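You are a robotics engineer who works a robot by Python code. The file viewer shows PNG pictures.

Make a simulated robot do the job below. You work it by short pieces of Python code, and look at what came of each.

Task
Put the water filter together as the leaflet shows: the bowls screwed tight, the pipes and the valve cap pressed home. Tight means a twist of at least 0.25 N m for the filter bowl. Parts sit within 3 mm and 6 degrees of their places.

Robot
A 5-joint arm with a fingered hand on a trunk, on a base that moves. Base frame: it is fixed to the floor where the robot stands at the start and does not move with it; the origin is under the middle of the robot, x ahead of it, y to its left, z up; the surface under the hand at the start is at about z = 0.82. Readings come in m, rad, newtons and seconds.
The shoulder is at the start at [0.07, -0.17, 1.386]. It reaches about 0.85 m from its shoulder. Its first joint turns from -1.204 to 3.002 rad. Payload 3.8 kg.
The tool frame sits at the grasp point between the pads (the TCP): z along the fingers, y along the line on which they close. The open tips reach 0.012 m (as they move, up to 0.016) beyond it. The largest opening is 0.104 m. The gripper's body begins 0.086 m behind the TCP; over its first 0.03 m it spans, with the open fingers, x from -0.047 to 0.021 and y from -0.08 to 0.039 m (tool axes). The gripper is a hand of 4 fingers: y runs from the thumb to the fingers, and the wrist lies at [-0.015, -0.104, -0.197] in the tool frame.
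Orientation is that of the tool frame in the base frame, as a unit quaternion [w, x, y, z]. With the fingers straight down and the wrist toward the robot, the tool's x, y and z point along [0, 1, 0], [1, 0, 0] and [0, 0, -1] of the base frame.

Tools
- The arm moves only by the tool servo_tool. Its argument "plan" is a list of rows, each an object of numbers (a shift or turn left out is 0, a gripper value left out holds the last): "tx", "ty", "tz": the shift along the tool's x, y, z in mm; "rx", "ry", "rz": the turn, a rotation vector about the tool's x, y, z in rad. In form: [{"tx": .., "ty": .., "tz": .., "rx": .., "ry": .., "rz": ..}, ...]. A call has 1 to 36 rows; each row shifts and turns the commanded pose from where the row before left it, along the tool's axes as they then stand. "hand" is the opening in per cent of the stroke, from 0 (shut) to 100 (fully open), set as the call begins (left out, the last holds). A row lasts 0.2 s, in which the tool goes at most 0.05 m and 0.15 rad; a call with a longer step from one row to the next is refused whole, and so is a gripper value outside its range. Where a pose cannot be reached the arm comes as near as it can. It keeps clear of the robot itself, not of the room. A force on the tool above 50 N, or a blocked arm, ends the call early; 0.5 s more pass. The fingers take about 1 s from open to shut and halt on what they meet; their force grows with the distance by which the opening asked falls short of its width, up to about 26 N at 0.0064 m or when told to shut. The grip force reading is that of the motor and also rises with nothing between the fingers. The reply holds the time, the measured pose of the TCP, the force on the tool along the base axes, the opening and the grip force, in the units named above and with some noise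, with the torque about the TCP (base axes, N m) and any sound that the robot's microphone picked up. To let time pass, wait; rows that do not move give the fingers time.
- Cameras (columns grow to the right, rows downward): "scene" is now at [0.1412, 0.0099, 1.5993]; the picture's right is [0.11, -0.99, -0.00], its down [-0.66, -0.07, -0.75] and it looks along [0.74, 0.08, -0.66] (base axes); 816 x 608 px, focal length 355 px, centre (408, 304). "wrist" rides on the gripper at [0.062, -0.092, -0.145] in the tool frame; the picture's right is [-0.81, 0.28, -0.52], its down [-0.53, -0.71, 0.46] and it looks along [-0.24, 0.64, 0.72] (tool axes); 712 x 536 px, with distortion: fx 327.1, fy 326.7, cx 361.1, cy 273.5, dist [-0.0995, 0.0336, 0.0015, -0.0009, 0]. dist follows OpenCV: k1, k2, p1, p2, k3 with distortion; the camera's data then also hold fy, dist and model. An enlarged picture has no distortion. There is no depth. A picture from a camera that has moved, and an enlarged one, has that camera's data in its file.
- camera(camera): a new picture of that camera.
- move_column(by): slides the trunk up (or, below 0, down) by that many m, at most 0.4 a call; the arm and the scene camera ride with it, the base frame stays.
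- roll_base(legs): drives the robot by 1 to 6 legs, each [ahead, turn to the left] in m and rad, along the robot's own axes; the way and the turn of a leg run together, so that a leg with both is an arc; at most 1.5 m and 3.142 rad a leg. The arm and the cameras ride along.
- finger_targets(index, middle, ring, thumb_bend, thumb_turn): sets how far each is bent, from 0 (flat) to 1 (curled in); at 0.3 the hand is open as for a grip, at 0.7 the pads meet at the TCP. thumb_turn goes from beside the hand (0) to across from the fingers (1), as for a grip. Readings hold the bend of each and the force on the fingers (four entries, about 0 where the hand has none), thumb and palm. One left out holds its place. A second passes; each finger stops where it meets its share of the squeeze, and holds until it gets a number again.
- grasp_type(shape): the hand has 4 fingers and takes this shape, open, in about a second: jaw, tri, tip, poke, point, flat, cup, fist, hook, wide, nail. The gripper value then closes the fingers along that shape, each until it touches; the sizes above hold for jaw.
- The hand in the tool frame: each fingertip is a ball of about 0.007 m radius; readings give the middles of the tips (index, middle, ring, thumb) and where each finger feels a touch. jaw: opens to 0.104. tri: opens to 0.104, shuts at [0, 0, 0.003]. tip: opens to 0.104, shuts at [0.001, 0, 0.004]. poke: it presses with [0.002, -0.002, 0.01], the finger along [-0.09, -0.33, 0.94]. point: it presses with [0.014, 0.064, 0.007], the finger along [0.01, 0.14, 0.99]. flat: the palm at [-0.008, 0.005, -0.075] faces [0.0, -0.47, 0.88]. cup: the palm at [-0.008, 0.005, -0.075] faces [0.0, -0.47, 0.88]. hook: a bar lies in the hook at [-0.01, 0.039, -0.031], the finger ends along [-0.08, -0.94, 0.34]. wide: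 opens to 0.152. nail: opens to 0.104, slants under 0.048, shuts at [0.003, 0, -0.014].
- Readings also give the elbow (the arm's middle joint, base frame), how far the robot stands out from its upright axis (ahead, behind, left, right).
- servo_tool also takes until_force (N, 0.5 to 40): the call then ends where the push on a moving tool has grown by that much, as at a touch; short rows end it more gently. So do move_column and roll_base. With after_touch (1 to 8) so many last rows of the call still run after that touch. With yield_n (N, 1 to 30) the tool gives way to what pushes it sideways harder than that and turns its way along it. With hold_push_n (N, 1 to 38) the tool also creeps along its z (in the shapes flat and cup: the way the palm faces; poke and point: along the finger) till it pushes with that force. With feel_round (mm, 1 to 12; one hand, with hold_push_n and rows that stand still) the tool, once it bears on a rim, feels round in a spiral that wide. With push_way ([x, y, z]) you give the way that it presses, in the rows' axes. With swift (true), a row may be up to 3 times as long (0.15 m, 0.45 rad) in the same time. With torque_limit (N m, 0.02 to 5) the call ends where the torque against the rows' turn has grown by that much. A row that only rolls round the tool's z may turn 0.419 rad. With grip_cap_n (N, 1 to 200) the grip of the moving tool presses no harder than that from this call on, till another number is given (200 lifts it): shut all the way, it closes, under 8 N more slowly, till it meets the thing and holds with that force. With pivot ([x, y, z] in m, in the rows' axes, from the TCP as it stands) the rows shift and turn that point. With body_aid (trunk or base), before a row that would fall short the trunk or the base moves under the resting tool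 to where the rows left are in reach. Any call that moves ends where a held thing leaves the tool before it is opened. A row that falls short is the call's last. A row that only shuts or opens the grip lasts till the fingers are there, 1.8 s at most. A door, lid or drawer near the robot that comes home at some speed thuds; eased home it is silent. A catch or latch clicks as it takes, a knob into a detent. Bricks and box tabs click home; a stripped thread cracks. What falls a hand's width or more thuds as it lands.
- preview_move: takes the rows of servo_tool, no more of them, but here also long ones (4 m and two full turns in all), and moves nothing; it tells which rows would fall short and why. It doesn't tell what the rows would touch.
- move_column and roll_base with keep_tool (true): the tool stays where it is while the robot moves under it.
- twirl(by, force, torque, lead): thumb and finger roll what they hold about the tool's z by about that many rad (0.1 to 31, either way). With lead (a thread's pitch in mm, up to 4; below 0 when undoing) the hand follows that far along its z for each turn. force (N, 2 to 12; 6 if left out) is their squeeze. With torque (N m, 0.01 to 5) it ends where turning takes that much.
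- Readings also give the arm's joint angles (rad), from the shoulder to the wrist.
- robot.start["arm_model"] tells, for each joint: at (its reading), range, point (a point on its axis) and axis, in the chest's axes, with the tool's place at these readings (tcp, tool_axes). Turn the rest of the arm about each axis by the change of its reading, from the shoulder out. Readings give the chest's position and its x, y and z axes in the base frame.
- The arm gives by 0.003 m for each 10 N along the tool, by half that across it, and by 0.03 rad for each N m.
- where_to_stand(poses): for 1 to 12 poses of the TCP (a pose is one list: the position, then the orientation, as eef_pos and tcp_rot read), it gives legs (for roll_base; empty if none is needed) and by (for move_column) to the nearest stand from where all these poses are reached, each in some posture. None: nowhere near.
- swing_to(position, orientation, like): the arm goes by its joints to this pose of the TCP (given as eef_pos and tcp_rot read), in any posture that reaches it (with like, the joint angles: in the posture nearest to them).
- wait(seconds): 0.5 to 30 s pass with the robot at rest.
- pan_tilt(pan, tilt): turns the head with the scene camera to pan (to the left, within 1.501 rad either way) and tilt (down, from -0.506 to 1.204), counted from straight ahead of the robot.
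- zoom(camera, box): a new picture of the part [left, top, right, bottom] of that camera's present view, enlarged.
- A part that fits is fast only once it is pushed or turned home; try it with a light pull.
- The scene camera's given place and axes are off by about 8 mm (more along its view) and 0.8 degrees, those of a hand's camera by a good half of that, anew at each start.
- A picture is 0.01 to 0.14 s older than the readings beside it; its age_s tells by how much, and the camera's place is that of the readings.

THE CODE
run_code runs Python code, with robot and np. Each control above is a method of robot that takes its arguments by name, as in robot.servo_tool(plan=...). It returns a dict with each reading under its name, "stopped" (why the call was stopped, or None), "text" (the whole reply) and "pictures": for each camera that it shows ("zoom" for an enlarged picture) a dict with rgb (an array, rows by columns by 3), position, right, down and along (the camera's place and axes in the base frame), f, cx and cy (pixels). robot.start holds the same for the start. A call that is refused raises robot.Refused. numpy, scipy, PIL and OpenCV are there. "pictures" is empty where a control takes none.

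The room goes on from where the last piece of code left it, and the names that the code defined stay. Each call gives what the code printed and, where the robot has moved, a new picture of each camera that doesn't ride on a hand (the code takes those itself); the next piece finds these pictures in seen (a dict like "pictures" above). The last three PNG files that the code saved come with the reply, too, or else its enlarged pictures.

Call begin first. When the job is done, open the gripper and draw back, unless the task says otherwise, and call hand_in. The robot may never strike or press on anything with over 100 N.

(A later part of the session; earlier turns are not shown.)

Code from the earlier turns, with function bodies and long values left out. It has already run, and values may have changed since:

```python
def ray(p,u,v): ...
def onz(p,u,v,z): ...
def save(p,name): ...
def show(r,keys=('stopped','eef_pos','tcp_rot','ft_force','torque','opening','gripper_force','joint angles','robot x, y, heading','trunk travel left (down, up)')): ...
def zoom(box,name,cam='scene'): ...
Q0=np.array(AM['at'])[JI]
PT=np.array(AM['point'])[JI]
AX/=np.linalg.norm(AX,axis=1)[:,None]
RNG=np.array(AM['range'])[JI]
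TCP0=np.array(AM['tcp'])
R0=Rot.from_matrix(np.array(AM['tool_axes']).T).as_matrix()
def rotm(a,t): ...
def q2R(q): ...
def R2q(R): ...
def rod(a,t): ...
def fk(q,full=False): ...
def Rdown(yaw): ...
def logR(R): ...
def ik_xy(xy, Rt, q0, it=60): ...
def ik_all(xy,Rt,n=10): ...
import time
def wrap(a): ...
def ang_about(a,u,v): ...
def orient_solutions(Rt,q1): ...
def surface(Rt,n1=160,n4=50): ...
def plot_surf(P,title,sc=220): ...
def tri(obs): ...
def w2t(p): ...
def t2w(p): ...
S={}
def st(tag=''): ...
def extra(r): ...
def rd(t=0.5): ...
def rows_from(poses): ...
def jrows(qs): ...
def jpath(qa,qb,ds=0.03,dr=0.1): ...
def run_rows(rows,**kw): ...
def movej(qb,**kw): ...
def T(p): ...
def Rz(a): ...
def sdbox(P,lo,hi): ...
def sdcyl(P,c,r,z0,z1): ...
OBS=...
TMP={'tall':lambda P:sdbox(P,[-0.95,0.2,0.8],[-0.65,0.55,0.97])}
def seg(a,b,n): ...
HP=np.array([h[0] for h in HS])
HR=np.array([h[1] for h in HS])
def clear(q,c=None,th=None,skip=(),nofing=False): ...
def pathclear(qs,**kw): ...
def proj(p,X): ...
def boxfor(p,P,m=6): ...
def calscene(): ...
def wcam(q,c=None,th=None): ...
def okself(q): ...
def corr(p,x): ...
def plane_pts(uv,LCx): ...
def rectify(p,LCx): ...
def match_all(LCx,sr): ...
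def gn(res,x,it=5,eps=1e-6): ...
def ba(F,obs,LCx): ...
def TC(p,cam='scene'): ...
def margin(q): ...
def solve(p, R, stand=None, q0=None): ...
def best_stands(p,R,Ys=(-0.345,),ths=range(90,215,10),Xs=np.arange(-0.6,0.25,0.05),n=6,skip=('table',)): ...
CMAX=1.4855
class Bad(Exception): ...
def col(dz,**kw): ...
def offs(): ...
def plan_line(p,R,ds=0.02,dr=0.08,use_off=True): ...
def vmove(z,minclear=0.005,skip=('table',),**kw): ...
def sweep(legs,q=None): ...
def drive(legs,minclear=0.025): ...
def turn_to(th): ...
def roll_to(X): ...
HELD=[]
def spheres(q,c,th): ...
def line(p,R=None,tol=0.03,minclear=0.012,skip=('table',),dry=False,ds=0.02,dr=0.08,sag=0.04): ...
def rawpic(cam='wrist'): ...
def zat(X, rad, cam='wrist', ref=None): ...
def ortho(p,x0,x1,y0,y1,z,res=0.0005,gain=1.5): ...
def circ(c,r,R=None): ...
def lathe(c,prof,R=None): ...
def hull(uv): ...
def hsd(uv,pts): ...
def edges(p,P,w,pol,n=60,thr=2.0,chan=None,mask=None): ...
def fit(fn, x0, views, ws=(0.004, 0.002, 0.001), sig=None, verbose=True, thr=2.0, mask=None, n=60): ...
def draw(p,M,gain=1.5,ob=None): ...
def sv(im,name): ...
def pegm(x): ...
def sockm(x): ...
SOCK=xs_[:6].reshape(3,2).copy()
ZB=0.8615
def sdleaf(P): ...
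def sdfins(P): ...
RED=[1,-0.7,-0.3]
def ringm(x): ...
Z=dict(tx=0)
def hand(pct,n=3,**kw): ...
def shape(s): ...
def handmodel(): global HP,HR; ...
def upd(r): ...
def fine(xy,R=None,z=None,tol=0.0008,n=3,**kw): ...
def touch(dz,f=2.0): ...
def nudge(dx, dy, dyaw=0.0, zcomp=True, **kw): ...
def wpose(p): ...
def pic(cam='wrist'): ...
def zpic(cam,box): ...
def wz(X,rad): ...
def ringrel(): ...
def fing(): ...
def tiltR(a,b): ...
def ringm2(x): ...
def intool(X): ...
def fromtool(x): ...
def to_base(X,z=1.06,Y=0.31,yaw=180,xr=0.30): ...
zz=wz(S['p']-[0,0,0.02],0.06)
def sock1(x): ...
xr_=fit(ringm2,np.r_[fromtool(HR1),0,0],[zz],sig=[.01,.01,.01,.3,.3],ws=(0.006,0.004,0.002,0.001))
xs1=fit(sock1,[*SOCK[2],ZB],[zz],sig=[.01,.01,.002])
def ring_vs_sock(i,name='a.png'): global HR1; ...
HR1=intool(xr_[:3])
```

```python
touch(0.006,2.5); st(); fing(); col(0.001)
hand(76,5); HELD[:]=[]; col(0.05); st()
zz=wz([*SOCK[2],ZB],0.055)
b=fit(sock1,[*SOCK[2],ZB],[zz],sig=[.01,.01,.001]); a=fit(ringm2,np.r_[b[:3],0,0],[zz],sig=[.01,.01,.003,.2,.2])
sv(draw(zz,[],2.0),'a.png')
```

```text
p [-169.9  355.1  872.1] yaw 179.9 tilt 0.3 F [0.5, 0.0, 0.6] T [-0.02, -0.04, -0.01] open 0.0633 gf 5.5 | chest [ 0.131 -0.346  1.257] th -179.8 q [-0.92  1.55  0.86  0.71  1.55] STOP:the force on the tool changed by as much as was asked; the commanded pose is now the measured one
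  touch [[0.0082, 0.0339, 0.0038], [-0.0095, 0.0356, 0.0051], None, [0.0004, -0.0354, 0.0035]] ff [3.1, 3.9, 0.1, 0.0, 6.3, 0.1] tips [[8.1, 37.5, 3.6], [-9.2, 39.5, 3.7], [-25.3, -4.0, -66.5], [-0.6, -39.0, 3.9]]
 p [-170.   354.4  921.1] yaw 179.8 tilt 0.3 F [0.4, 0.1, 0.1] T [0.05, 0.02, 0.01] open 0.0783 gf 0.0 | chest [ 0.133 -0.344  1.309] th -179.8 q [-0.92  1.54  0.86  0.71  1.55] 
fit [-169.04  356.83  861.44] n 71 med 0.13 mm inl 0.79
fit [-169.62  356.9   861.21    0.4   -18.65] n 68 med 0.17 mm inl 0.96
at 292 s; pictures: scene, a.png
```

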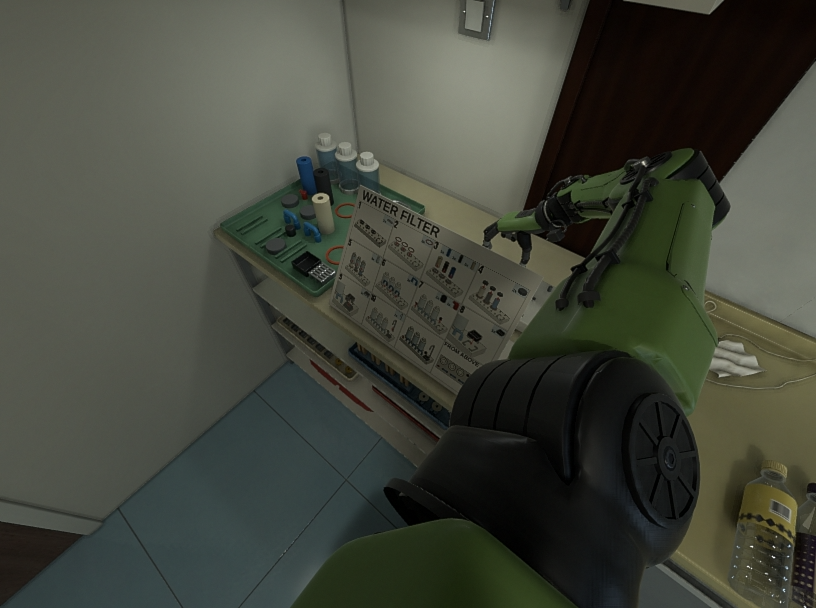

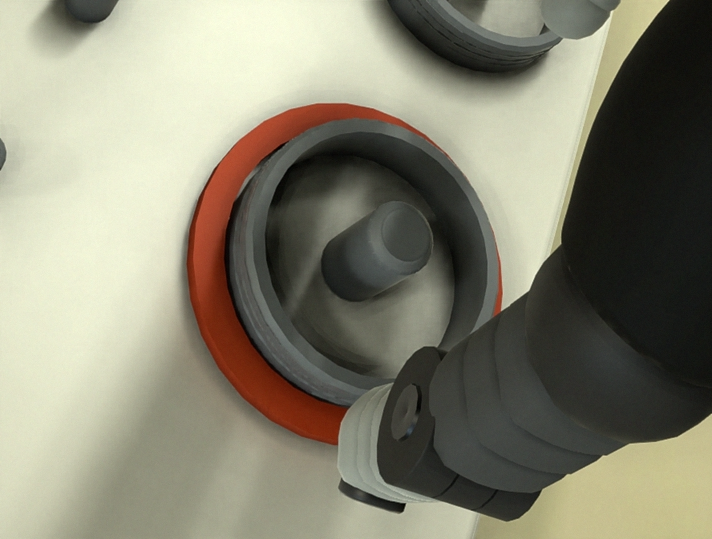

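```python
def options(p,yaws,ths=(180,),Xs=np.arange(-0.6,0.25,0.05),Y=-0.346,lift=0.0,tilt=None,top=1):
    for yaw in yaws:
        out=[]; R=Rdown(np.radians(yaw)); R=R if tilt is None else R@tilt
        for th in ths:
            for X in Xs:
                pr=Rz(-np.radians(th))@[p[0]-X,p[1]-Y,0]
                if not(-0.05<pr[0]<0.62 and -0.8<pr[1]<-0.2): continue
                s=solve(np.array(p),R,(X,Y,np.radians(th)))
                if s is None or s[1]+lift>CMAX or margin(s[0])<0.06: continue
                cl=min((clear(s[0],[X,Y,s[1]+dz],np.radians(th),skip=('table',)) for dz in np.linspace(0,lift,5)),key=lambda b:b[0])
                out.append((cl,round(float(X),2),th,round(float(s[1]),3),round(float(s[2]),3)))
        out.sort(key=lambda o:-(min(o[0][0],0.04)+0.3*o[4]))
        print(yaw,out[:top])
options((-0.5613,0.1652,0.838),range(90,280,15),ths=(180,150,120),lift=0.15,top=2)
print(); options((-0.685,0.322,0.838),range(120,260,15),ths=(180,150),lift=0.15,top=2)
```

```text
90 []
105 []
120 [((0.0042, 'leaf', 26), -0.6, 120, 1.177, 0.072), ((0.0042, 'leaf', 26), -0.5, 150, 1.28, 0.029)]
135 [((-0.0152, 'leaf', 26), -0.55, 120, 1.123, 0.09), ((-0.0152, 'leaf', 26), -0.6, 120, 1.171, 0.087)]
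150 [((-0.0271, 'leaf', 27), -0.6, 120, 1.171, 0.104), ((-0.0271, 'leaf', 27), -0.55, 120, 1.109, 0.098)]
165 [((-0.04, 'leaf', 29), -0.6, 120, 1.166, 0.117), ((-0.04, 'leaf', 29), -0.25, 150, 1.091, 0.113)]
180 [((-0.0366, 'leaf', 30), -0.35, 150, 1.186, 0.117), ((-0.037, 'leaf', 30), -0.4, 150, 1.233, 0.118)]
195 [((-0.0278, 'leaf', 28), -0.5, 150, 1.297, 0.127), ((-0.0278, 'leaf', 28), -0.45, 150, 1.266, 0.126)]
210 [((-0.0276, 'leaf', 28), -0.45, 150, 1.256, 0.126), ((-0.0276, 'leaf', 28), -0.3, 180, 1.326, 0.125)]
225 [((-0.0115, 'leaf', 28), -0.45, 150, 1.246, 0.125), ((-0.0115, 'leaf', 28), -0.4, 150, 1.203, 0.121)]
240 [((0.0141, 'leaf', 28), -0.4, 150, 1.194, 0.118), ((0.0019, 'leaf', 32), -0.2, 180, 1.223, 0.11)]
255 [((0.0042, 'leaf', 32), -0.35, 150, 1.112, 0.089), ((-0.0144, 'leaf', 32), -0.15, 180, 1.144, 0.089)]
270 [((0.0209, 'leaf', 32), -0.35, 150, 1.131, 0.094), ((-0.0202, 'leaf', 33), -0.15, 180, 1.129, 0.081)]

120 []
135 [((-0.0001, 'tall', 20), -0.5, 150, 1.211, 0.097), ((-0.0001, 'tall', 20), -0.45, 150, 1.196, 0.097)]
150 [((0.004, 'tall', 20), -0.6, 150, 1.248, 0.111), ((0.004, 'tall', 20), -0.55, 150, 1.218, 0.11)]
165 [((0.0039, 'tall', 1), -0.6, 150, 1.234, 0.113), ((0.0039, 'tall', 1), -0.45, 180, 1.323, 0.111)]
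180 [((0.0033, 'tall', 1), -0.5, 180, 1.319, 0.109), ((0.0033, 'tall', 1), -0.6, 150, 1.213, 0.109)]
195 [((-0.0051, 'tall', 25), -0.6, 150, 1.185, 0.101), ((-0.0051, 'tall', 25), -0.5, 180, 1.284, 0.1)]
210 [((-0.0212, 'tall', 25), -0.6, 150, 1.154, 0.091), ((-0.0212, 'tall', 25), -0.5, 180, 1.246, 0.089)]
225 [((-0.036, 'tall', 25), -0.6, 150, 1.125, 0.079), ((-0.036, 'tall', 25), -0.45, 180, 1.181, 0.072)]
240 [((-0.044, 'tall', 25), -0.55, 150, 1.024, 0.038), ((-0.044, 'tall', 25), -0.4, 180, 1.064, 0.025)]
255 [((-0.044, 'tall', 25), -0.55, 150, 1.015, 0.027)]
at 292 s; pictures: none, as the robot has not moved
```

```python
vmove(1.0); shape('nail'); hand(17,5); st(); fing()
for c in [(-0.5613,0.1652),(-0.685,0.322)]:
  for sgn in (1,-1):
    print(c,sgn)
    if c[1]<0.2 and sgn<0: continue
    for yaw in range(135,275,15):
        p=np.r_[np.array(c)+sgn*0.0327*np.array([np.cos(np.radians(yaw)),np.sin(np.radians(yaw))]),0.822]
        options(p,[yaw],ths=(180,160),lift=0.15,top=2)
```

```text
p [-169.8  354.4 1001.5] yaw 179.7 tilt 0.3 F [-0.15, 0.01, -0.13] T [0.01, -0.02, 0.01] open 0.0173 gf 0.0 | chest [ 0.131 -0.345  1.386] th -179.8 q [-0.92  1.54  0.86  0.71  1.55] 
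  touch None ff [0.0, 0.0, 0.0, 0.1, 0.0, 0.0] tips [[2.6, 15.8, -13.8], [-9.2, -4.4, -47.6], [-25.5, -6.7, -56.2], [2.1, -17.4, -15.8]]
(-0.5613, 0.1652) 1
135 [((-0.0225, 'leaf', 30), -0.4, 160, 1.253, 0.052), ((-0.0219, 'leaf', 30), -0.45, 160, 1.297, 0.042)]
150 [((-0.0272, 'leaf', 30), -0.2, 160, 1.174, 0.086), ((-0.0302, 'leaf', 30), -0.25, 160, 1.185, 0.087)]
165 [((-0.0451, 'leaf', 30), -0.25, 160, 1.151, 0.11), ((-0.047, 'leaf', 30), -0.2, 160, 1.113, 0.116)]
180 [((-0.0404, 'leaf', 30), -0.5, 160, 1.328, 0.12), ((-0.0462, 'leaf', 31), -0.45, 160, 1.298, 0.115)]
195 [((-0.0344, 'leaf', 31), -0.35, 160, 1.218, 0.123), ((-0.0357, 'leaf', 31), -0.4, 160, 1.258, 0.125)]
210 [((-0.0241, 'leaf', 31), -0.45, 160, 1.282, 0.127), ((-0.0241, 'leaf', 28), -0.4, 160, 1.251, 0.126)]
225 [((-0.0234, 'leaf', 28), -0.4, 160, 1.246, 0.126), ((-0.0234, 'leaf', 28), -0.3, 180, 1.287, 0.124)]
240 [((-0.0165, 'leaf', 28), -0.35, 160, 1.202, 0.122), ((-0.0165, 'leaf', 28), -0.25, 180, 1.246, 0.12)]
255 [((-0.0076, 'leaf', 32), -0.3, 160, 1.145, 0.109), ((-0.0136, 'leaf', 32), -0.2, 180, 1.198, 0.111)]
270 [((0.0102, 'leaf', 32), -0.3, 160, 1.164, 0.112), ((-0.0182, 'leaf', 33), -0.15, 180, 1.139, 0.094)]
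(-0.5613, 0.1652) -1
(-0.685, 0.322) 1
135 [((-0.0079, 'tall', 20), -0.5, 160, 1.226, 0.092), ((-0.0079, 'tall', 20), -0.55, 160, 1.249, 0.089)]
150 [((-0.0012, 'tall', 20), -0.6, 160, 1.269, 0.107), ((-0.0012, 'tall', 20), -0.55, 160, 1.241, 0.106)]
165 [((-0.0126, 'tall', 3), -0.5, 180, 1.31, 0.113), ((-0.0126, 'tall', 3), -0.6, 160, 1.258, 0.113)]
180 [((-0.0203, 'tall', 16), -0.6, 160, 1.242, 0.111), ((-0.0203, 'tall', 16), -0.55, 180, 1.309, 0.109)]
195 [((-0.0198, 'tall', 20), -0.6, 160, 1.224, 0.107), ((-0.0198, 'tall', 20), -0.55, 160, 1.196, 0.105)]
210 [((-0.026, 'tall', 20), -0.6, 160, 1.206, 0.103), ((-0.026, 'tall', 20), -0.55, 160, 1.177, 0.099)]
225 [((-0.0269, 'tall', 26), -0.55, 160, 1.162, 0.094), ((-0.0269, 'tall', 26), -0.45, 180, 1.189, 0.085)]
240 [((-0.0302, 'tall', 26), -0.5, 160, 1.105, 0.077), ((-0.0302, 'tall', 26), -0.4, 180, 1.121, 0.064)]
255 [((-0.0293, 'tall', 26), -0.45, 160, 1.011, 0.037)]
270 []
(-0.685, 0.322) -1
135 [((0.0141, 'tall', 24), -0.45, 160, 1.24, 0.081), ((0.0141, 'tall', 24), -0.5, 160, 1.263, 0.077)]
150 [((0.0139, 'leaf', 32), -0.4, 160, 1.2, 0.105), ((0.014, 'leaf', 32), -0.45, 160, 1.23, 0.102)]
165 [((0.0112, 'tall', 20), -0.6, 160, 1.298, 0.118), ((0.0112, 'tall', 20), -0.55, 160, 1.277, 0.117)]
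180 [((0.0088, 'tall', 20), -0.6, 160, 1.268, 0.112), ((0.0088, 'tall', 20), -0.55, 160, 1.249, 0.112)]
195 [((0.0019, 'tall', 21), -0.6, 160, 1.23, 0.102), ((0.0019, 'tall', 21), -0.55, 160, 1.212, 0.102)]
210 [((-0.0117, 'tall', 25), -0.6, 160, 1.186, 0.088), ((-0.0117, 'tall', 25), -0.55, 160, 1.167, 0.088)]
225 [((-0.035, 'tall', 25), -0.55, 160, 1.115, 0.068), ((-0.035, 'tall', 25), -0.5, 160, 1.072, 0.057)]
240 []
255 []
270 []
at 297 s; pictures: scene
```

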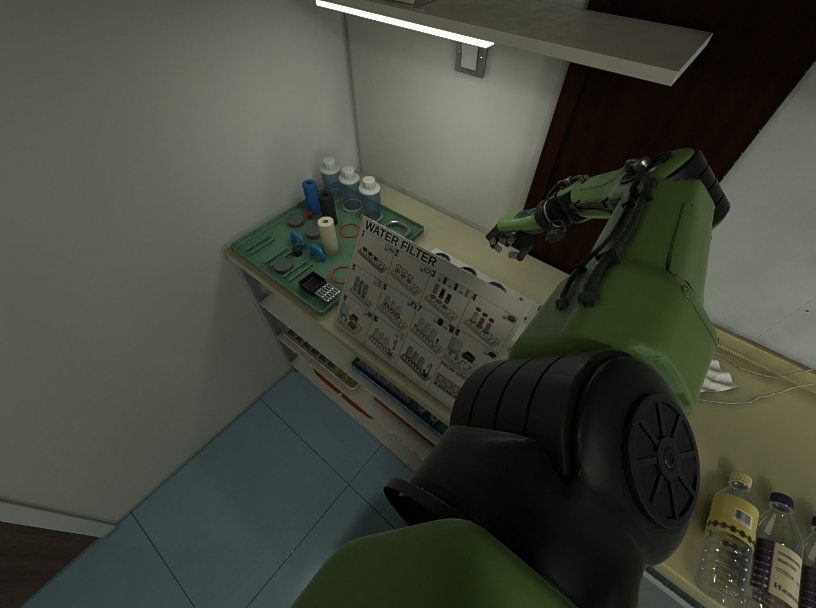

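```python
def vrod(a,t):
    x,y,z=a;K=np.array([[0,-z,y],[z,0,-x],[-y,x,0]]); t=np.asarray(t)[:,None,None]
    return np.eye(3)+np.sin(t)*K+(1-np.cos(t))*(K@K)
def vfk(Q):
    n=len(Q);R=np.tile(np.eye(3),(n,1,1));t=np.zeros((n,3));pts=[];axs=[]
    for i in range(5):
        pts.append(R@PT[i]+t);axs.append(R@AX[i]); Ri=vrod(AX[i],Q[:,i]-Q0[i]); ti=PT[i]-Ri@PT[i]
        t=np.einsum('nij,nj->ni',R,ti)+t;R=R@Ri
    return R@TCP0+t,R@R0,np.stack(pts,1),np.stack(axs,1)
TAB={}
def table(tilt):
    key=tuple(np.round(tilt.ravel(),3))
    if key in TAB: return TAB[key]
    Q=[];YR=[];q4=np.linspace(0.3,2.4,36)
    for yr in np.radians(np.arange(-180,180,5)):
        Rt=Rdown(yr)@tilt; q1s=np.r_[np.arange(-1.10,-0.6,0.012),np.arange(-0.6,1.6,0.04)]
        for q1 in q1s:
            for q2,s,q7 in orient_solutions(Rt,q1):
                Q.append(np.c_[np.full(36,q1),np.full(36,q2),q4,s-q4,np.full(36,q7)]);YR.append(np.full(36,yr))
    Q=np.vstack(Q);YR=np.concatenate(YR); k=np.minimum(Q-RNG[:,0],RNG[:,1]-Q).min(1)>0.07; Q=Q[k];YR=YR[k]
    p,R,pts,axs=vfk(Q)
    J=np.concatenate([np.cross(axs,p[:,None]-pts).transpose(0,2,1)[:,:2],0.3*axs.transpose(0,2,1)],1); svv=np.linalg.svd(J,compute_uv=False)[:,-1]
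    k=(svv>0.035)&(p[:,2]<-0.08)&(np.hypot(p[:,0],p[:,1])>0.4)
    TAB[key]=dict(Q=Q[k],YR=YR[k],p=p[k],pts=pts[k],sv=svv[k]); return TAB[key]
I3=np.eye(3)
def search(p,yaw,tilt=I3,lift=0.1,top=1,skip=('table',),Ymax=-0.337,thr=(60,215),cap=0.04,quiet=False):
    t=table(tilt); th=np.radians(yaw)-t['YR']; c,s=np.cos(th),np.sin(th); p=np.array(p,float)
    def rot(V,c,s): return np.stack([c*V[...,0]-s*V[...,1],s*V[...,0]+c*V[...,1],V[...,2]],-1)
    C=p-rot(t['p'],c,s); thd=np.degrees(th)%360
    k=np.where((C[:,1]<Ymax)&(C[:,1]>-0.6)&(C[:,0]>-0.605)&(C[:,0]<0.5)&(C[:,2]+lift<CMAX)&(thd>=thr[0])&(thd<=thr[1]))[0]
    if not len(k):
        if not quiet: print(yaw,'none')
        return []
    R=Rdown(np.radians(yaw))@tilt
    H=np.vstack([p+HP@R.T]+[p+R@np.array(h[0]) for h in HELD]);Hr=np.r_[HR,[h[1] for h in HELD]]
    pts=rot(t['pts'][k],c[k,None],s[k,None])+C[k,None]
    a=np.linspace(0,1,12)[None,:,None];b=np.linspace(0,1,6)[None,:,None]
    P=np.concatenate([pts[:,3:4]+(pts[:,2:3]-pts[:,3:4])*a,pts[:,2:3]+(pts[:,1:2]-pts[:,2:3])*b],1);r=np.r_[np.linspace(0.042,0.06,12),np.full(6,0.07)]
    ca=np.full(len(k),9.0);ch=(9,)
    for dz in np.linspace(0,lift,max(2,int(lift/0.025)+1)):
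        for nm,f in list(OBS.items())+list(TMP.items()):
            if nm in skip: continue
            ca=np.minimum(ca,(f(P+[0,0,dz])-r).min(1)); d=f(H+[0,0,dz])-Hr; ch=min(ch,(round(float(d.min()),4),nm,int(d.argmin())),key=lambda b:b[0])
    sc=np.minimum(ca,cap)+0.3*t['sv'][k]; o=np.argsort(-sc)[:top]
    out=[dict(arm=round(float(ca[i]),3),hand=ch,X=round(float(C[k[i],0]),3),Y=round(float(C[k[i],1]),3),cz=round(float(C[k[i],2]),3),th=round(float(thd[k[i]])),sv=round(float(t['sv'][k[i]]),3),q=np.round(t['Q'][k[i]],2)) for i in o]
    if not quiet:
        for x in out: print(yaw,*['%s=%s'%kv for kv in x.items()])
    return out
t0=time.time(); print(len(table(I3)['Q']),time.time()-t0)
c=np.array((-0.5613,0.1652))
for yaw in range(60,330,15):
    p=np.r_[c+0.0327*np.array([np.cos(np.radians(yaw)),np.sin(np.radians(yaw))]),0.822]
    search(p,yaw,lift=0.12)
print(time.time()-t0)
```

```text
51285 3.864110231399536
60 arm=0.037 hand=(0.039, 'leaf', 21) X=-0.313 Y=-0.598 cz=0.919 th=170 sv=0.109 q=[ 1.    1.14  1.02 -1.92  0.96]
75 arm=0.035 hand=(0.044, 'leaf', 25) X=-0.272 Y=-0.6 cz=0.923 th=170 sv=0.103 q=[ 1.08  1.07  0.96 -1.78  0.76]
90 arm=0.035 hand=(0.0363, 'leaf', 25) X=-0.175 Y=-0.595 cz=0.911 th=185 sv=0.078 q=[ 1.24  1.23  0.66 -1.54  0.53]
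105 arm=0.026 hand=(0.0241, 'leaf', 26) X=-0.602 Y=-0.6 cz=1.289 th=175 sv=0.069 q=[-1.05  1.2   0.72  0.2   2.26]
120 arm=0.008 hand=(0.008, 'leaf', 27) X=-0.594 Y=-0.502 cz=1.139 th=125 sv=0.112 q=[-0.98  2.36  1.62 -0.12  2.44]
135 arm=-0.008 hand=(-0.0081, 'leaf', 27) X=-0.509 Y=-0.455 cz=1.117 th=130 sv=0.117 q=[-0.87  2.38  1.8  -0.15  2.31]
150 arm=-0.018 hand=(-0.0176, 'leaf', 27) X=-0.581 Y=-0.521 cz=1.323 th=165 sv=0.113 q=[-0.88  1.22  0.96  0.44  1.43]
165 arm=-0.022 hand=(-0.0208, 'leaf', 27) X=-0.583 Y=-0.506 cz=1.344 th=175 sv=0.101 q=[-0.87  1.05  0.66  0.79  1.19]
180 arm=-0.022 hand=(-0.019, 'leaf', 27) X=-0.602 Y=-0.482 cz=1.329 th=170 sv=0.108 q=[-0.98  1.15  0.84  0.85  1.  ]
195 arm=-0.01 hand=(-0.0174, 'leaf', 28) X=-0.595 Y=-0.445 cz=1.353 th=185 sv=0.093 q=[-1.02  0.9   0.6   1.1   0.76]
210 arm=0.005 hand=(-0.026, 'leaf', 28) X=-0.58 Y=-0.396 cz=1.365 th=200 sv=0.077 q=[-1.06  0.68  0.48  1.26  0.53]
225 arm=0.017 hand=(-0.0296, 'leaf', 28) X=-0.483 Y=-0.401 cz=1.331 th=215 sv=0.063 q=[-1.08  0.63  0.3   1.45  0.49]
240 arm=0.004 hand=(-0.0139, 'leaf', 28) X=-0.472 Y=-0.338 cz=1.207 th=145 sv=0.125 q=[-1.08  2.19  1.74  0.66  0.7 ]
255 arm=0.017 hand=(0.0089, 'leaf', 28) X=-0.509 Y=-0.35 cz=1.171 th=135 sv=0.117 q=[-1.08  2.46  1.68  0.87  0.52]
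270 arm=0.017 hand=(0.0324, 'leaf', 28) X=-0.368 Y=-0.349 cz=1.157 th=150 sv=0.111 q=[-1.08  2.46  1.56  0.99  0.52]
285 arm=-0.005 hand=(0.0341, 'tall', 25) X=-0.211 Y=-0.343 cz=1.107 th=165 sv=0.089 q=[-1.08  2.46  1.26  1.29  0.52]
300 none
315 arm=0.046 hand=(0.0287, 'leaf', 3) X=-0.587 Y=-0.469 cz=1.357 th=130 sv=0.037 q=[ 0.8   0.39  0.3  -1.73  2.68]
16.203683614730835
at 297 s; pictures: none, as the robot has not moved
```

```python
def lean(deg): return rod([0,1,0],np.radians(-deg))   # positive: the wrist leans toward tool +x (left)
R=Rdown(np.radians(135))@lean(20); print(R@[0,0,-1],Rdown(np.radians(135))[:,0])
for ln in (10,20):
  print('lean',ln)
  for yaw in range(90,181,15):
    p=np.r_[c+0.0327*np.array([np.cos(np.radians(yaw)),np.sin(np.radians(yaw))]),0.822]
    search(p,yaw,lean(ln),lift=0.12,cap=0.03)
c3=np.array((-0.685,0.322))
for ln in (0,10):
  print('ring3 lean',ln)
  for yaw in range(105,181,15):
    p=np.r_[c3-0.0327*np.array([np.cos(np.radians(yaw)),np.sin(np.radians(yaw))]),0.822]
    search(p,yaw,lean(ln),lift=0.12,cap=0.03)
```

```text
[-0.2418 -0.2418  0.9397] [-0.7071 -0.7071 -0.    ]
lean 10
90 arm=0.031 hand=(0.0489, 'tall', 16) X=-0.318 Y=-0.589 cz=0.91 th=165 sv=0.117 q=[ 1.08  1.01  1.08 -1.83  0.42]
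105 arm=0.033 hand=(0.0348, 'tall', 16) X=-0.271 Y=-0.594 cz=0.907 th=165 sv=0.109 q=[ 1.2   0.92  0.96 -1.69  0.2 ]
120 arm=0.03 hand=(0.024, 'tall', 16) X=-0.197 Y=-0.593 cz=0.903 th=170 sv=0.085 q=[ 1.36  0.9   0.72 -1.51 -0.02]
135 arm=0.022 hand=(0.0192, 'tall', 16) X=-0.577 Y=-0.516 cz=1.113 th=125 sv=0.112 q=[-0.94  2.45  1.62 -0.1   2.2 ]
150 arm=0.004 hand=(0.0042, 'leaf', 27) X=-0.504 Y=-0.454 cz=1.101 th=130 sv=0.117 q=[-0.82  2.41  1.86 -0.18  2.03]
165 arm=-0.012 hand=(-0.0115, 'leaf', 27) X=-0.599 Y=-0.524 cz=1.316 th=160 sv=0.117 q=[-0.88  1.28  1.08  0.4   1.1 ]
180 arm=-0.021 hand=(-0.019, 'leaf', 27) X=-0.593 Y=-0.49 cz=1.323 th=160 sv=0.119 q=[-0.93  1.28  1.14  0.51  0.89]
lean 20
90 arm=0.036 hand=(0.034, 'tall', 17) X=-0.371 Y=-0.591 cz=0.916 th=165 sv=0.11 q=[ 0.96  1.09  1.14 -1.88  0.33]
105 arm=0.044 hand=(0.0215, 'tall', 16) X=-0.301 Y=-0.599 cz=0.902 th=170 sv=0.112 q=[ 1.08  1.07  1.02 -1.74  0.13]
120 arm=0.03 hand=(0.0145, 'tall', 16) X=-0.156 Y=-0.547 cz=0.908 th=180 sv=0.106 q=[ 1.12  1.04  0.96 -1.66  0.06]
135 arm=0.034 hand=(0.0163, 'tall', 16) X=-0.159 Y=-0.57 cz=0.909 th=170 sv=0.094 q=[ 1.28  0.81  0.84 -1.51 -0.22]
150 arm=0.03 hand=(0.021, 'tall', 20) X=-0.531 Y=-0.539 cz=1.096 th=130 sv=0.113 q=[-0.91  2.42  1.62 -0.13  1.94]
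165 arm=0.008 hand=(0.0081, 'leaf', 27) X=-0.466 Y=-0.474 cz=1.09 th=135 sv=0.116 q=[-0.79  2.34  1.86 -0.2   1.73]
180 arm=-0.014 hand=(-0.0136, 'leaf', 27) X=-0.589 Y=-0.509 cz=1.278 th=150 sv=0.118 q=[-0.86  1.44  1.38  0.26  0.82]
ring3 lean 0
105 arm=0.03 hand=(-0.0207, 'tall', 24) X=-0.417 Y=-0.53 cz=0.905 th=150 sv=0.077 q=[ 1.4   0.65  0.72 -1.52  0.17]
120 arm=0.053 hand=(-0.0057, 'tall', 24) X=-0.604 Y=-0.397 cz=1.159 th=130 sv=0.096 q=[-1.06  2.47  1.62 -0.22  2.61]
135 arm=0.031 hand=(0.0141, 'tall', 24) X=-0.594 Y=-0.454 cz=1.249 th=160 sv=0.1 q=[-0.97  1.56  1.14  0.17  1.91]
150 arm=0.034 hand=(0.0157, 'tall', 20) X=-0.592 Y=-0.429 cz=1.312 th=175 sv=0.104 q=[-0.86  1.17  0.72  0.57  1.51]
165 arm=0.034 hand=(0.0112, 'tall', 20) X=-0.604 Y=-0.343 cz=1.365 th=175 sv=0.106 q=[-0.87  1.05  0.84  0.61  1.19]
180 arm=0.032 hand=(0.0088, 'tall', 20) X=-0.576 Y=-0.337 cz=1.241 th=155 sv=0.113 q=[-0.96  1.63  1.26  0.57  1.28]
ring3 lean 10
105 arm=0.031 hand=(-0.0223, 'tall', 24) X=-0.456 Y=-0.523 cz=0.905 th=155 sv=0.104 q=[ 1.24  0.81  0.96 -1.67  0.11]
120 arm=0.031 hand=(-0.0186, 'tall', 24) X=-0.376 Y=-0.528 cz=0.917 th=155 sv=0.073 q=[ 1.4   0.7   0.66 -1.44 -0.11]
135 arm=0.053 hand=(-0.005, 'tall', 19) X=-0.604 Y=-0.431 cz=1.123 th=130 sv=0.108 q=[-1.02  2.46  1.5  -0.07  2.29]
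150 arm=0.031 hand=(0.0141, 'tall', 18) X=-0.594 Y=-0.468 cz=1.235 th=160 sv=0.099 q=[-0.94  1.57  1.08  0.25  1.6 ]
165 arm=0.031 hand=(0.024, 'tall', 11) X=-0.588 Y=-0.426 cz=1.317 th=175 sv=0.104 q=[-0.84  1.16  0.72  0.58  1.18]
180 arm=0.032 hand=(0.0233, 'tall', 11) X=-0.575 Y=-0.369 cz=1.349 th=180 sv=0.101 q=[-0.84  1.04  0.66  0.75  0.93]
at 297 s; pictures: none, as the robot has not moved
```

```python
def dirv(yaw): return np.array([np.cos(np.radians(yaw)),np.sin(np.radians(yaw))])
line((S['c'][0]-0.30,0.29,1.04),180); roll_to(-0.53); st()
print(sweep([[0,np.radians(-18)]])); turn_to(162); st()
yaw=155; g=c3-0.0327*dirv(yaw)
print(line((g[0],g[1],1.02),yaw)); print([clear(S['q'],S['c']+[0,0,z-S['p'][2]],skip=('table',)) for z in (0.95,0.9,0.86,0.822)])
vmove(0.87); st()
r0=pic(); sv(draw(r0,[]),'a.png')
zz=wz([*c3,0.83],0.055); x=fit(ringm2,[*c3,0.827,0,0],[zz],sig=[.01,.01,.002,.01,.01]); sv(draw(zz,ringm2(x)),'b.png')
```

```text
p [-834.   283.5 1035.2] yaw -179.7 tilt 0.4 F [0.5, -0.1, 0.2] T [-0.02, 0.01, 0.02] open 0.0173 gf 0.1 | chest [-0.53  -0.35   1.486] th -179.4 q [-0.92  1.46  1.15  0.41  1.46] 
((0.0696, 'tall', 0), np.float64(0.3501911122654897), array([-0.5302, -0.3502,  1.4856]), np.float64(-197.38582120009443))
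 p [-610.2  347.1 1036.5] yaw 161.0 tilt 0.4 F [0.8, 1.2, -0.5] T [-0.02, 0.0, -0.01] open 0.0173 gf 0.1 | chest [-0.527 -0.35   1.488] th 161.4 q [-0.92  1.46  1.15  0.41  1.46] 
(0.0703, 'tall', 0)
[(0.0276, 'tall', 11), (0.0123, 'tall', 20), (0.0119, 'tall', 20), (0.0119, 'tall', 20)]
 p [-654.2  308.2  872.2] yaw 155.1 tilt 0.1 F [-0.6, -0.1, 0.8] T [-0.01, 0.01, 0.01] open 0.0173 gf 0.0 | chest [-0.526 -0.35   1.332] th 161.4 q [-0.92  1.48  1.39  0.12  1.58] 
fit [-685.24  319.82  827.22    0.32    0.4 ] n 83 med 0.24 mm inl 0.80
at 315 s; pictures: scene, a.png, b.png
```

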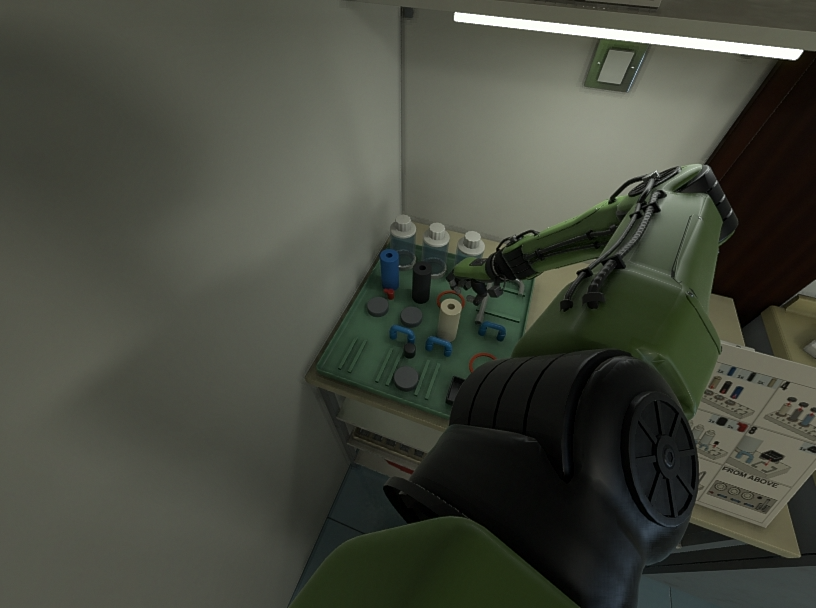

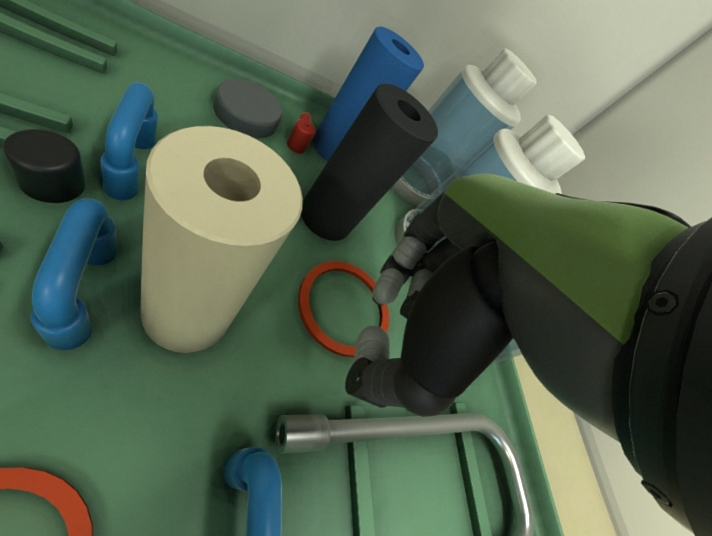

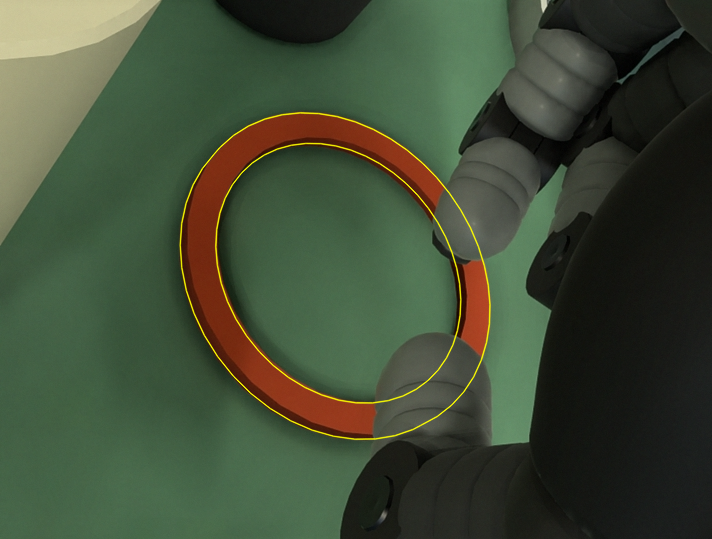

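```python
def nail_target(cen,sgn):
    yv=S['R'][:2,1]/np.linalg.norm(S['R'][:2,1]); tipmid=fromtool([0.0025,-0.0007,-0.008])
    return (np.array(cen[:2])+sgn*0.0328*yv)-tipmid[:2]
d=nail_target(x,-1); print(d); nudge(*d)
vmove(0.832); st(); fing(); touch(0.018,3.0); st(); fing()
zz=wz([*c3,0.83],0.055); sv(draw(zz,[],2),'b.png')
```

```text
[-0.0009  0.0004]
 p [-654.5  309.2  832.5] yaw 155.1 tilt 0.2 F [-0.1, -0.9, 0.5] T [-0.01, -0.01, 0.01] open 0.0173 gf 0.0 | chest [-0.527 -0.349  1.291] th 161.4 q [-0.92  1.48  1.39  0.12  1.57] 
  touch None ff [0.1, 0.0, 0.0, 0.0, 0.0, 0.0] tips [[2.6, 15.8, -13.8], [-9.2, -4.4, -47.6], [-25.5, -6.7, -56.2], [2.1, -17.4, -15.8]]
 p [-654.7  309.9  819.2] yaw 155.1 tilt 0.2 F [-0.1, -0.8, 1.2] T [-0.02, 0.0, -0.02] open 0.0175 gf 0.0 | chest [-0.528 -0.351  1.279] th 161.4 q [-0.92  1.48  1.38  0.12  1.57] STOP:the force on the tool changed by as much as was asked; the commanded pose is now the measured one
  touch [[0.0073, 0.0121, -0.0071], None, None, None] ff [0.9, 0.0, 0.1, 0.1, 0.1, 0.0] tips [[3.2, 15.8, -13.3], [-9.2, -4.4, -47.6], [-25.5, -6.7, -56.2], [3.1, -16.3, -15.2]]
at 319 s; pictures: scene, b.png
```

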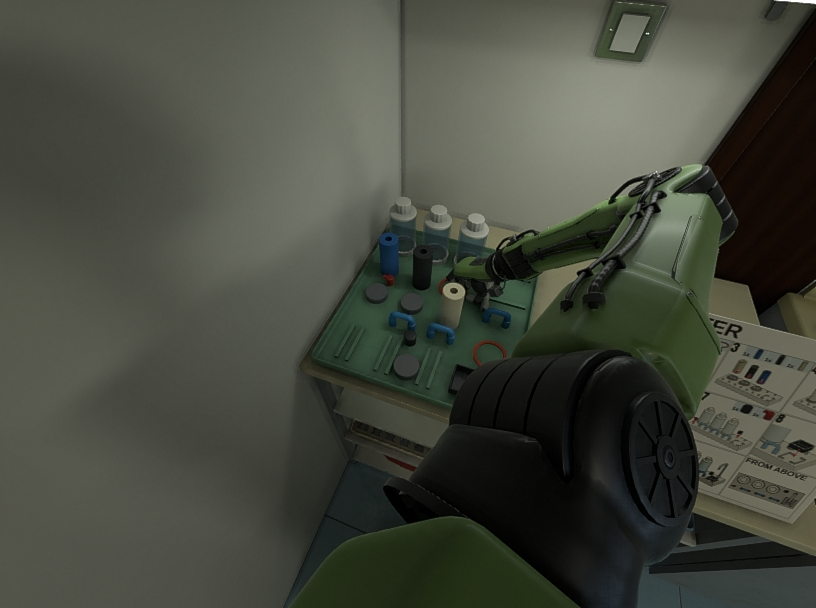

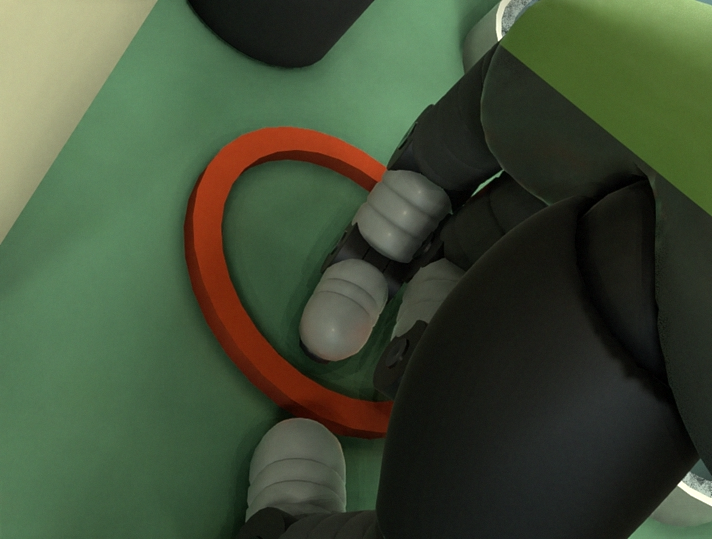

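```python
r=upd(robot.servo_tool(plan=[Z]*5,hold_push_n=3)); print(extra(r)); st(); fing()
r=upd(robot.servo_tool(plan=[Z]*6,hand=0,grip_cap_n=5,hold_push_n=3)); print(extra(r)); st(); fing()
col(0.008); st(); fing(); col(0.012); st(); fing()
zz=wz([*c3,0.84],0.055); sv(draw(zz,[],2),'b.png')
```

```text
[]
 p [-653.   308.9  820.1] yaw 155.0 tilt 0.1 F [0.31, -0.15, 1.74] T [0.02, -0.05, 0.01] open 0.018 gf 0.1 | chest [-0.526 -0.35   1.28 ] th 161.4 q [-0.92  1.48  1.39  0.12  1.57] 
  touch [[0.0055, 0.0127, -0.0067], None, None, None] ff [2.5, 0.0, 0.0, 0.0, 0.1, 0.0] tips [[3.2, 15.8, -13.3], [-9.2, -4.4, -47.6], [-25.5, -6.7, -56.2], [3.1, -16.3, -15.2]]
[]
 p [-652.9  308.7  819.9] yaw 155.0 tilt 0.1 F [0.88, -0.15, 2.28] T [0.03, -0.01, -0.02] open 0.0025 gf 5.1 | chest [-0.526 -0.35   1.28 ] th 161.4 q [-0.92  1.48  1.39  0.12  1.57] 
  touch [[0.0056, 0.0037, -0.0081], None, None, [0.0035, -0.0045, -0.0108]] ff [6.1, 0.0, 0.0, 0.0, 3.5, 0.0] tips [[3.3, 7.3, -14.1], [-9.2, -4.3, -56.9], [-25.1, -5.7, -64.0], [3.0, -9.6, -16.2]]
 p [-653.1  309.1  826.8] yaw 155.0 tilt 0.1 F [-0.2, -0.1, 0.1] T [0.0, -0.01, -0.02] open 0.0021 gf 4.9 | chest [-0.527 -0.351  1.288] th 161.4 q [-0.92  1.48  1.39  0.12  1.57] 
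  touch [[0.0016, 0.0017, -0.0087], None, None, [0.0022, -0.0039, -0.0101]] ff [3.5, 0.0, 0.1, 0.0, 3.3, 0.0] tips [[3.3, 7.3, -14.1], [-9.3, -2.8, -57.8], [-24.8, -5.3, -63.5], [3.0, -9.6, -16.2]]
 p [-652.2  308.8  837.9] yaw 155.0 tilt 0.1 F [-0.6, 0.5, -0.2] T [0.04, -0.02, 0.02] open 0.0021 gf 5.2 | chest [-0.527 -0.35   1.3  ] th 161.4 q [-0.92  1.48  1.39  0.12  1.57] 
  touch [[0.0026, 0.0011, -0.0094], None, None, [0.0015, -0.0036, -0.0103]] ff [3.6, 0.1, 0.1, 0.1, 3.5, 0.1] tips [[3.3, 7.3, -14.1], [-9.3, -2.8, -57.8], [-24.8, -5.3, -63.5], [3.0, -9.6, -16.2]]
at 324 s; pictures: scene, b.png
```

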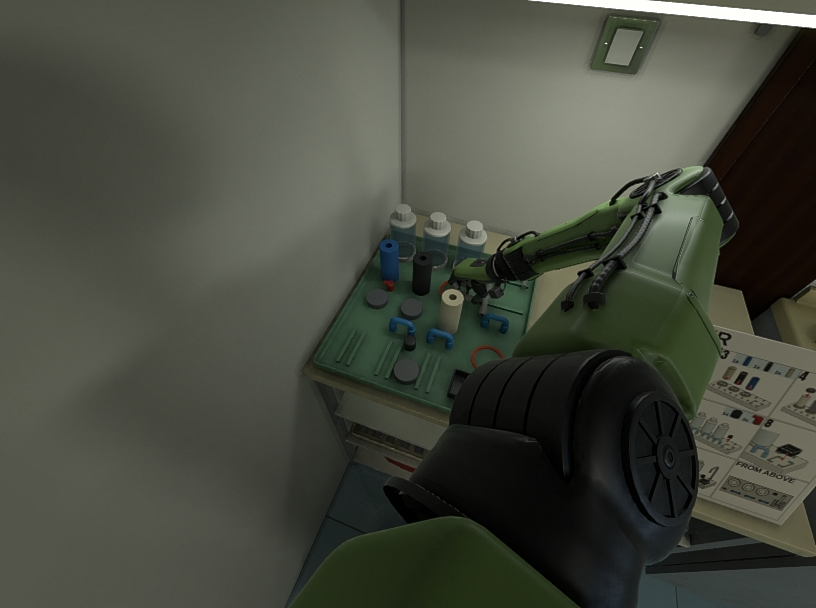

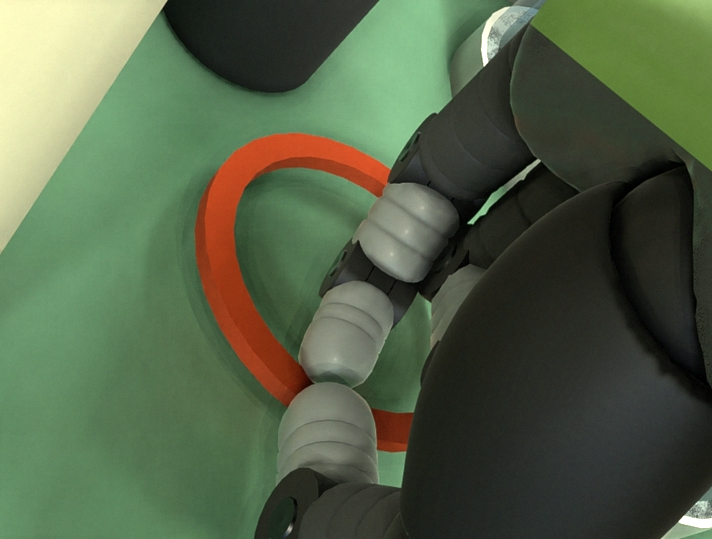

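```python
def ringfit(c0,a0=(0,0),name='b.png',rad=0.06):
    zz=wz(c0,rad); x=fit(ringm2,np.r_[c0,a0],[zz],sig=[.01,.01,.01,.4,.4],ws=(0.008,0.005,0.003,0.002,0.001)); sv(draw(zz,ringm2(x),2),name)
    print('in tool',intool(x[:3])*1000,'tilt',np.degrees(np.hypot(x[3],x[4]))); return x
x=ringfit(fromtool([0.002,0.031,0.0]))
col(0.03); x=ringfit(x[:3]+[0,0,0.03],x[3:]); fing()
```

```text
fit [-681.99  320.92  837.81  -79.86  -39.49] n 47 med 0.24 mm inl 0.81
in tool [ 1.5722 32.1042  0.1399] tilt 5.104205055164865
fit [-684.39  320.19  865.99 -163.18    3.32] n 45 med 0.33 mm inl 0.71
in tool [ 1.7703 34.1646  3.6633] tilt 9.351553171463616
  touch [[0.0024, 0.0005, -0.0089], None, None, [0.0019, -0.0035, -0.0096]] ff [3.2, 0.0, 0.0, 0.1, 3.3, 0.1] tips [[3.3, 7.3, -14.1], [-9.3, -2.8, -57.8], [-24.8, -5.3, -63.5], [3.0, -9.6, -15.2]]
at 325 s; pictures: scene, b.png
```

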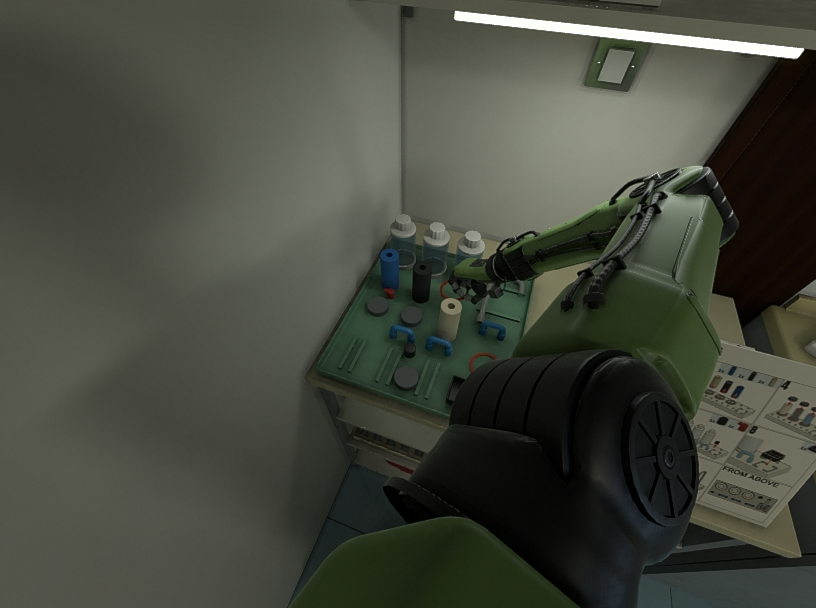

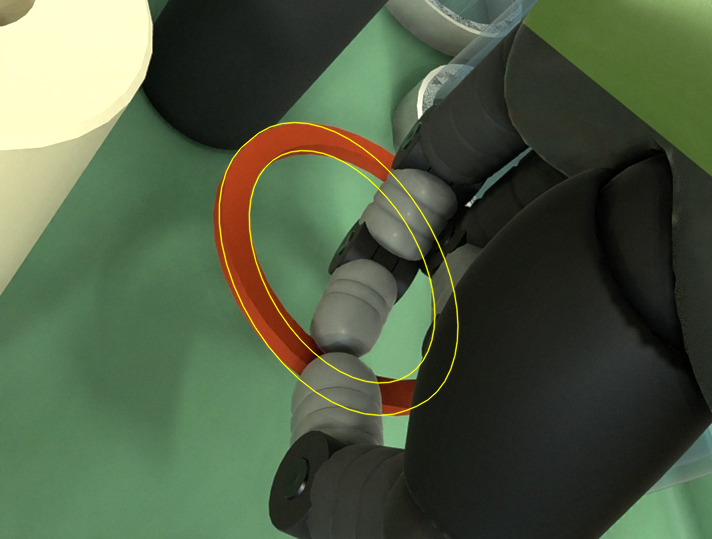

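```python
def ringm3(x):
    R=tiltR(x[3],x[4]); t=0.004
    return [(lathe(x[:3],[(0.036,0),(0.036,t)],R),-1,RED),(circ(x[:3]+R@[0,0,t/2],0.029,R),1,RED)]
def ringpinch(name='b.png',droop=(10,25,45)):
    zz=wz(fromtool([0,0.025,0.005]),0.06); best=None
    for dd in droop:
        a=np.radians(dd); c0=fromtool([0.002,-0.001+0.033*np.cos(a),-0.008+0.033*np.sin(a)]); w=(S['R'][:,0]*a)[:2]
        x=fit(ringm3,np.r_[c0,w],[zz],sig=[.01,.01,.01,.4,.4],ws=(0.006,0.004,0.003,0.002,0.001),verbose=False)
        n=sum(len(o[2]) for o in S['fitobs'])
        if best is None or n>best[0]: best=(n,x)
    x=best[1]; sv(draw(zz,ringm3(x),2),name); print('in tool',intool(x[:3])*1000,'tilt',np.degrees(np.hypot(x[3],x[4])),best[0]); return x
x=ringpinch('a.png'); rd(3); x=ringpinch('b.png'); fing()
```

```text
in tool [ 2.0447 29.9501 -3.1708] tilt 4.912459411922792 65
in tool [ 0.3559 30.4135 -3.6654] tilt 2.40977025975934 65
  touch [[0.0009, 0.0008, -0.0084], None, None, [0.0011, -0.0049, -0.009]] ff [4.2, 0.1, 0.1, 0.0, 4.1, 0.1] tips [[4.4, 5.7, -13.8], [-9.3, -2.8, -57.8], [-24.8, -5.3, -63.5], [2.7, -9.6, -15.1]]
at 328 s; pictures: scene, a.png, b.png
```

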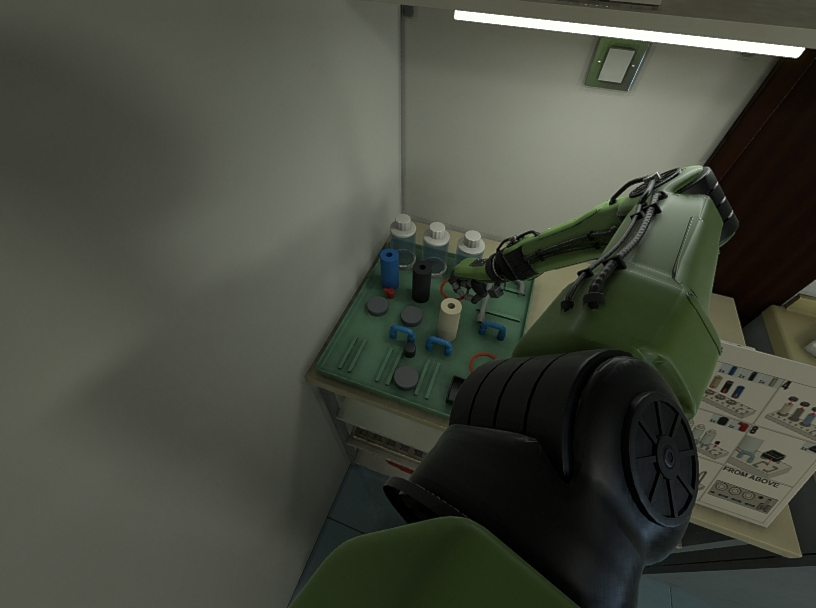

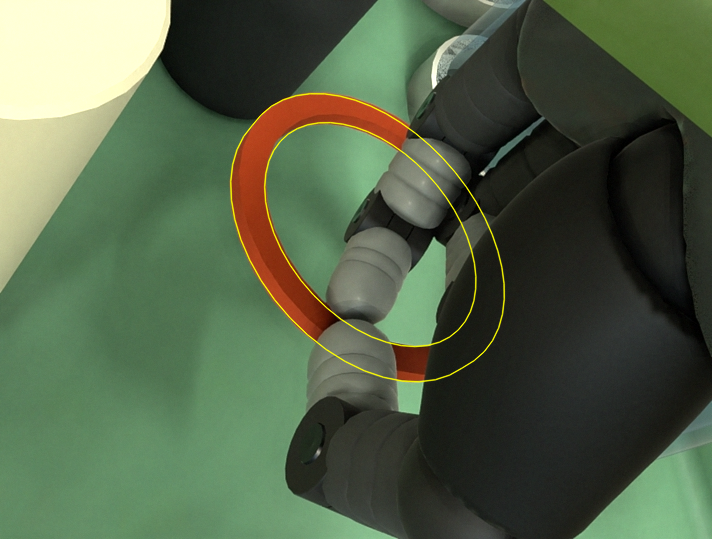

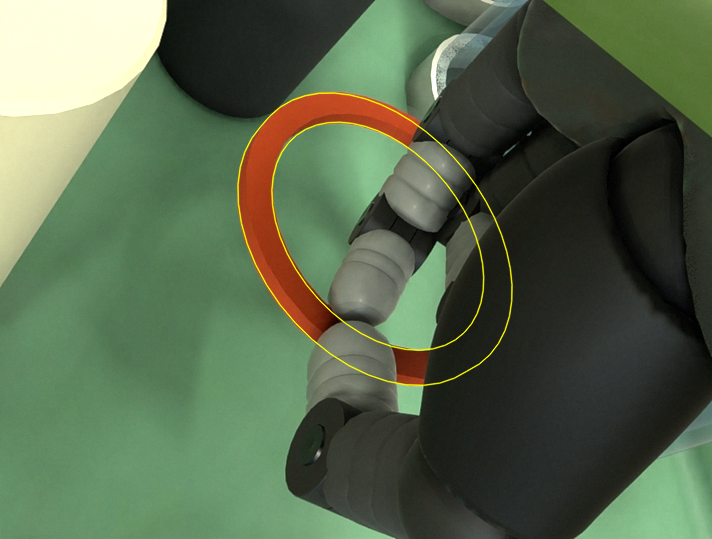

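```python
hr=intool(x[:3]); HELD[:]=[(hr+np.array([0.033*np.cos(a),0.033*np.sin(a),0.0]),0.006) for a in np.arange(8)*np.pi/4]
yaw=190; g=np.array([-0.850,0.0925])-(Rdown(np.radians(yaw))@hr)[:2]
s=solve(np.r_[g,0.83],Rdown(np.radians(yaw))); print(g,s)
vmove(0.965); print(line((-0.73,0.19,0.965),180,tol=0.06)); print(line((g[0],g[1],0.93),yaw,tol=0.06)); vmove(0.86); st(); fing()
x=ringpinch('a.png',droop=(5,20))
```

```text
[-0.8201  0.0981] (array([-0.8591,  1.9696,  2.0172, -0.1284,  1.5783]), np.float64(1.190951168221079), np.float64(0.11195046474425521))
(0.0194, 'tall', 47)
(0.0606, 'wall', 45)
 p [-821.1   97.7  861.9] yaw -170.4 tilt 0.1 F [-0.1, 1.1, 0.0] T [-0.01, 0.02, 0.04] open 0.0017 gf 5.0 | chest [-0.527 -0.35   1.224] th 161.4 q [-0.86  1.97  2.02 -0.13  1.58] 
  touch [[0.0012, 0.0006, -0.0083], None, None, [0.0015, -0.005, -0.0089]] ff [4.1, 0.1, 0.0, 0.0, 4.2, 0.0] tips [[4.4, 5.7, -13.8], [-9.3, -2.8, -57.8], [-24.8, -5.3, -63.5], [2.7, -9.6, -15.1]]
in tool [ 0.4398 29.4508 -5.1409] tilt 3.4604172712080437 62
at 339 s; pictures: scene, a.png
```

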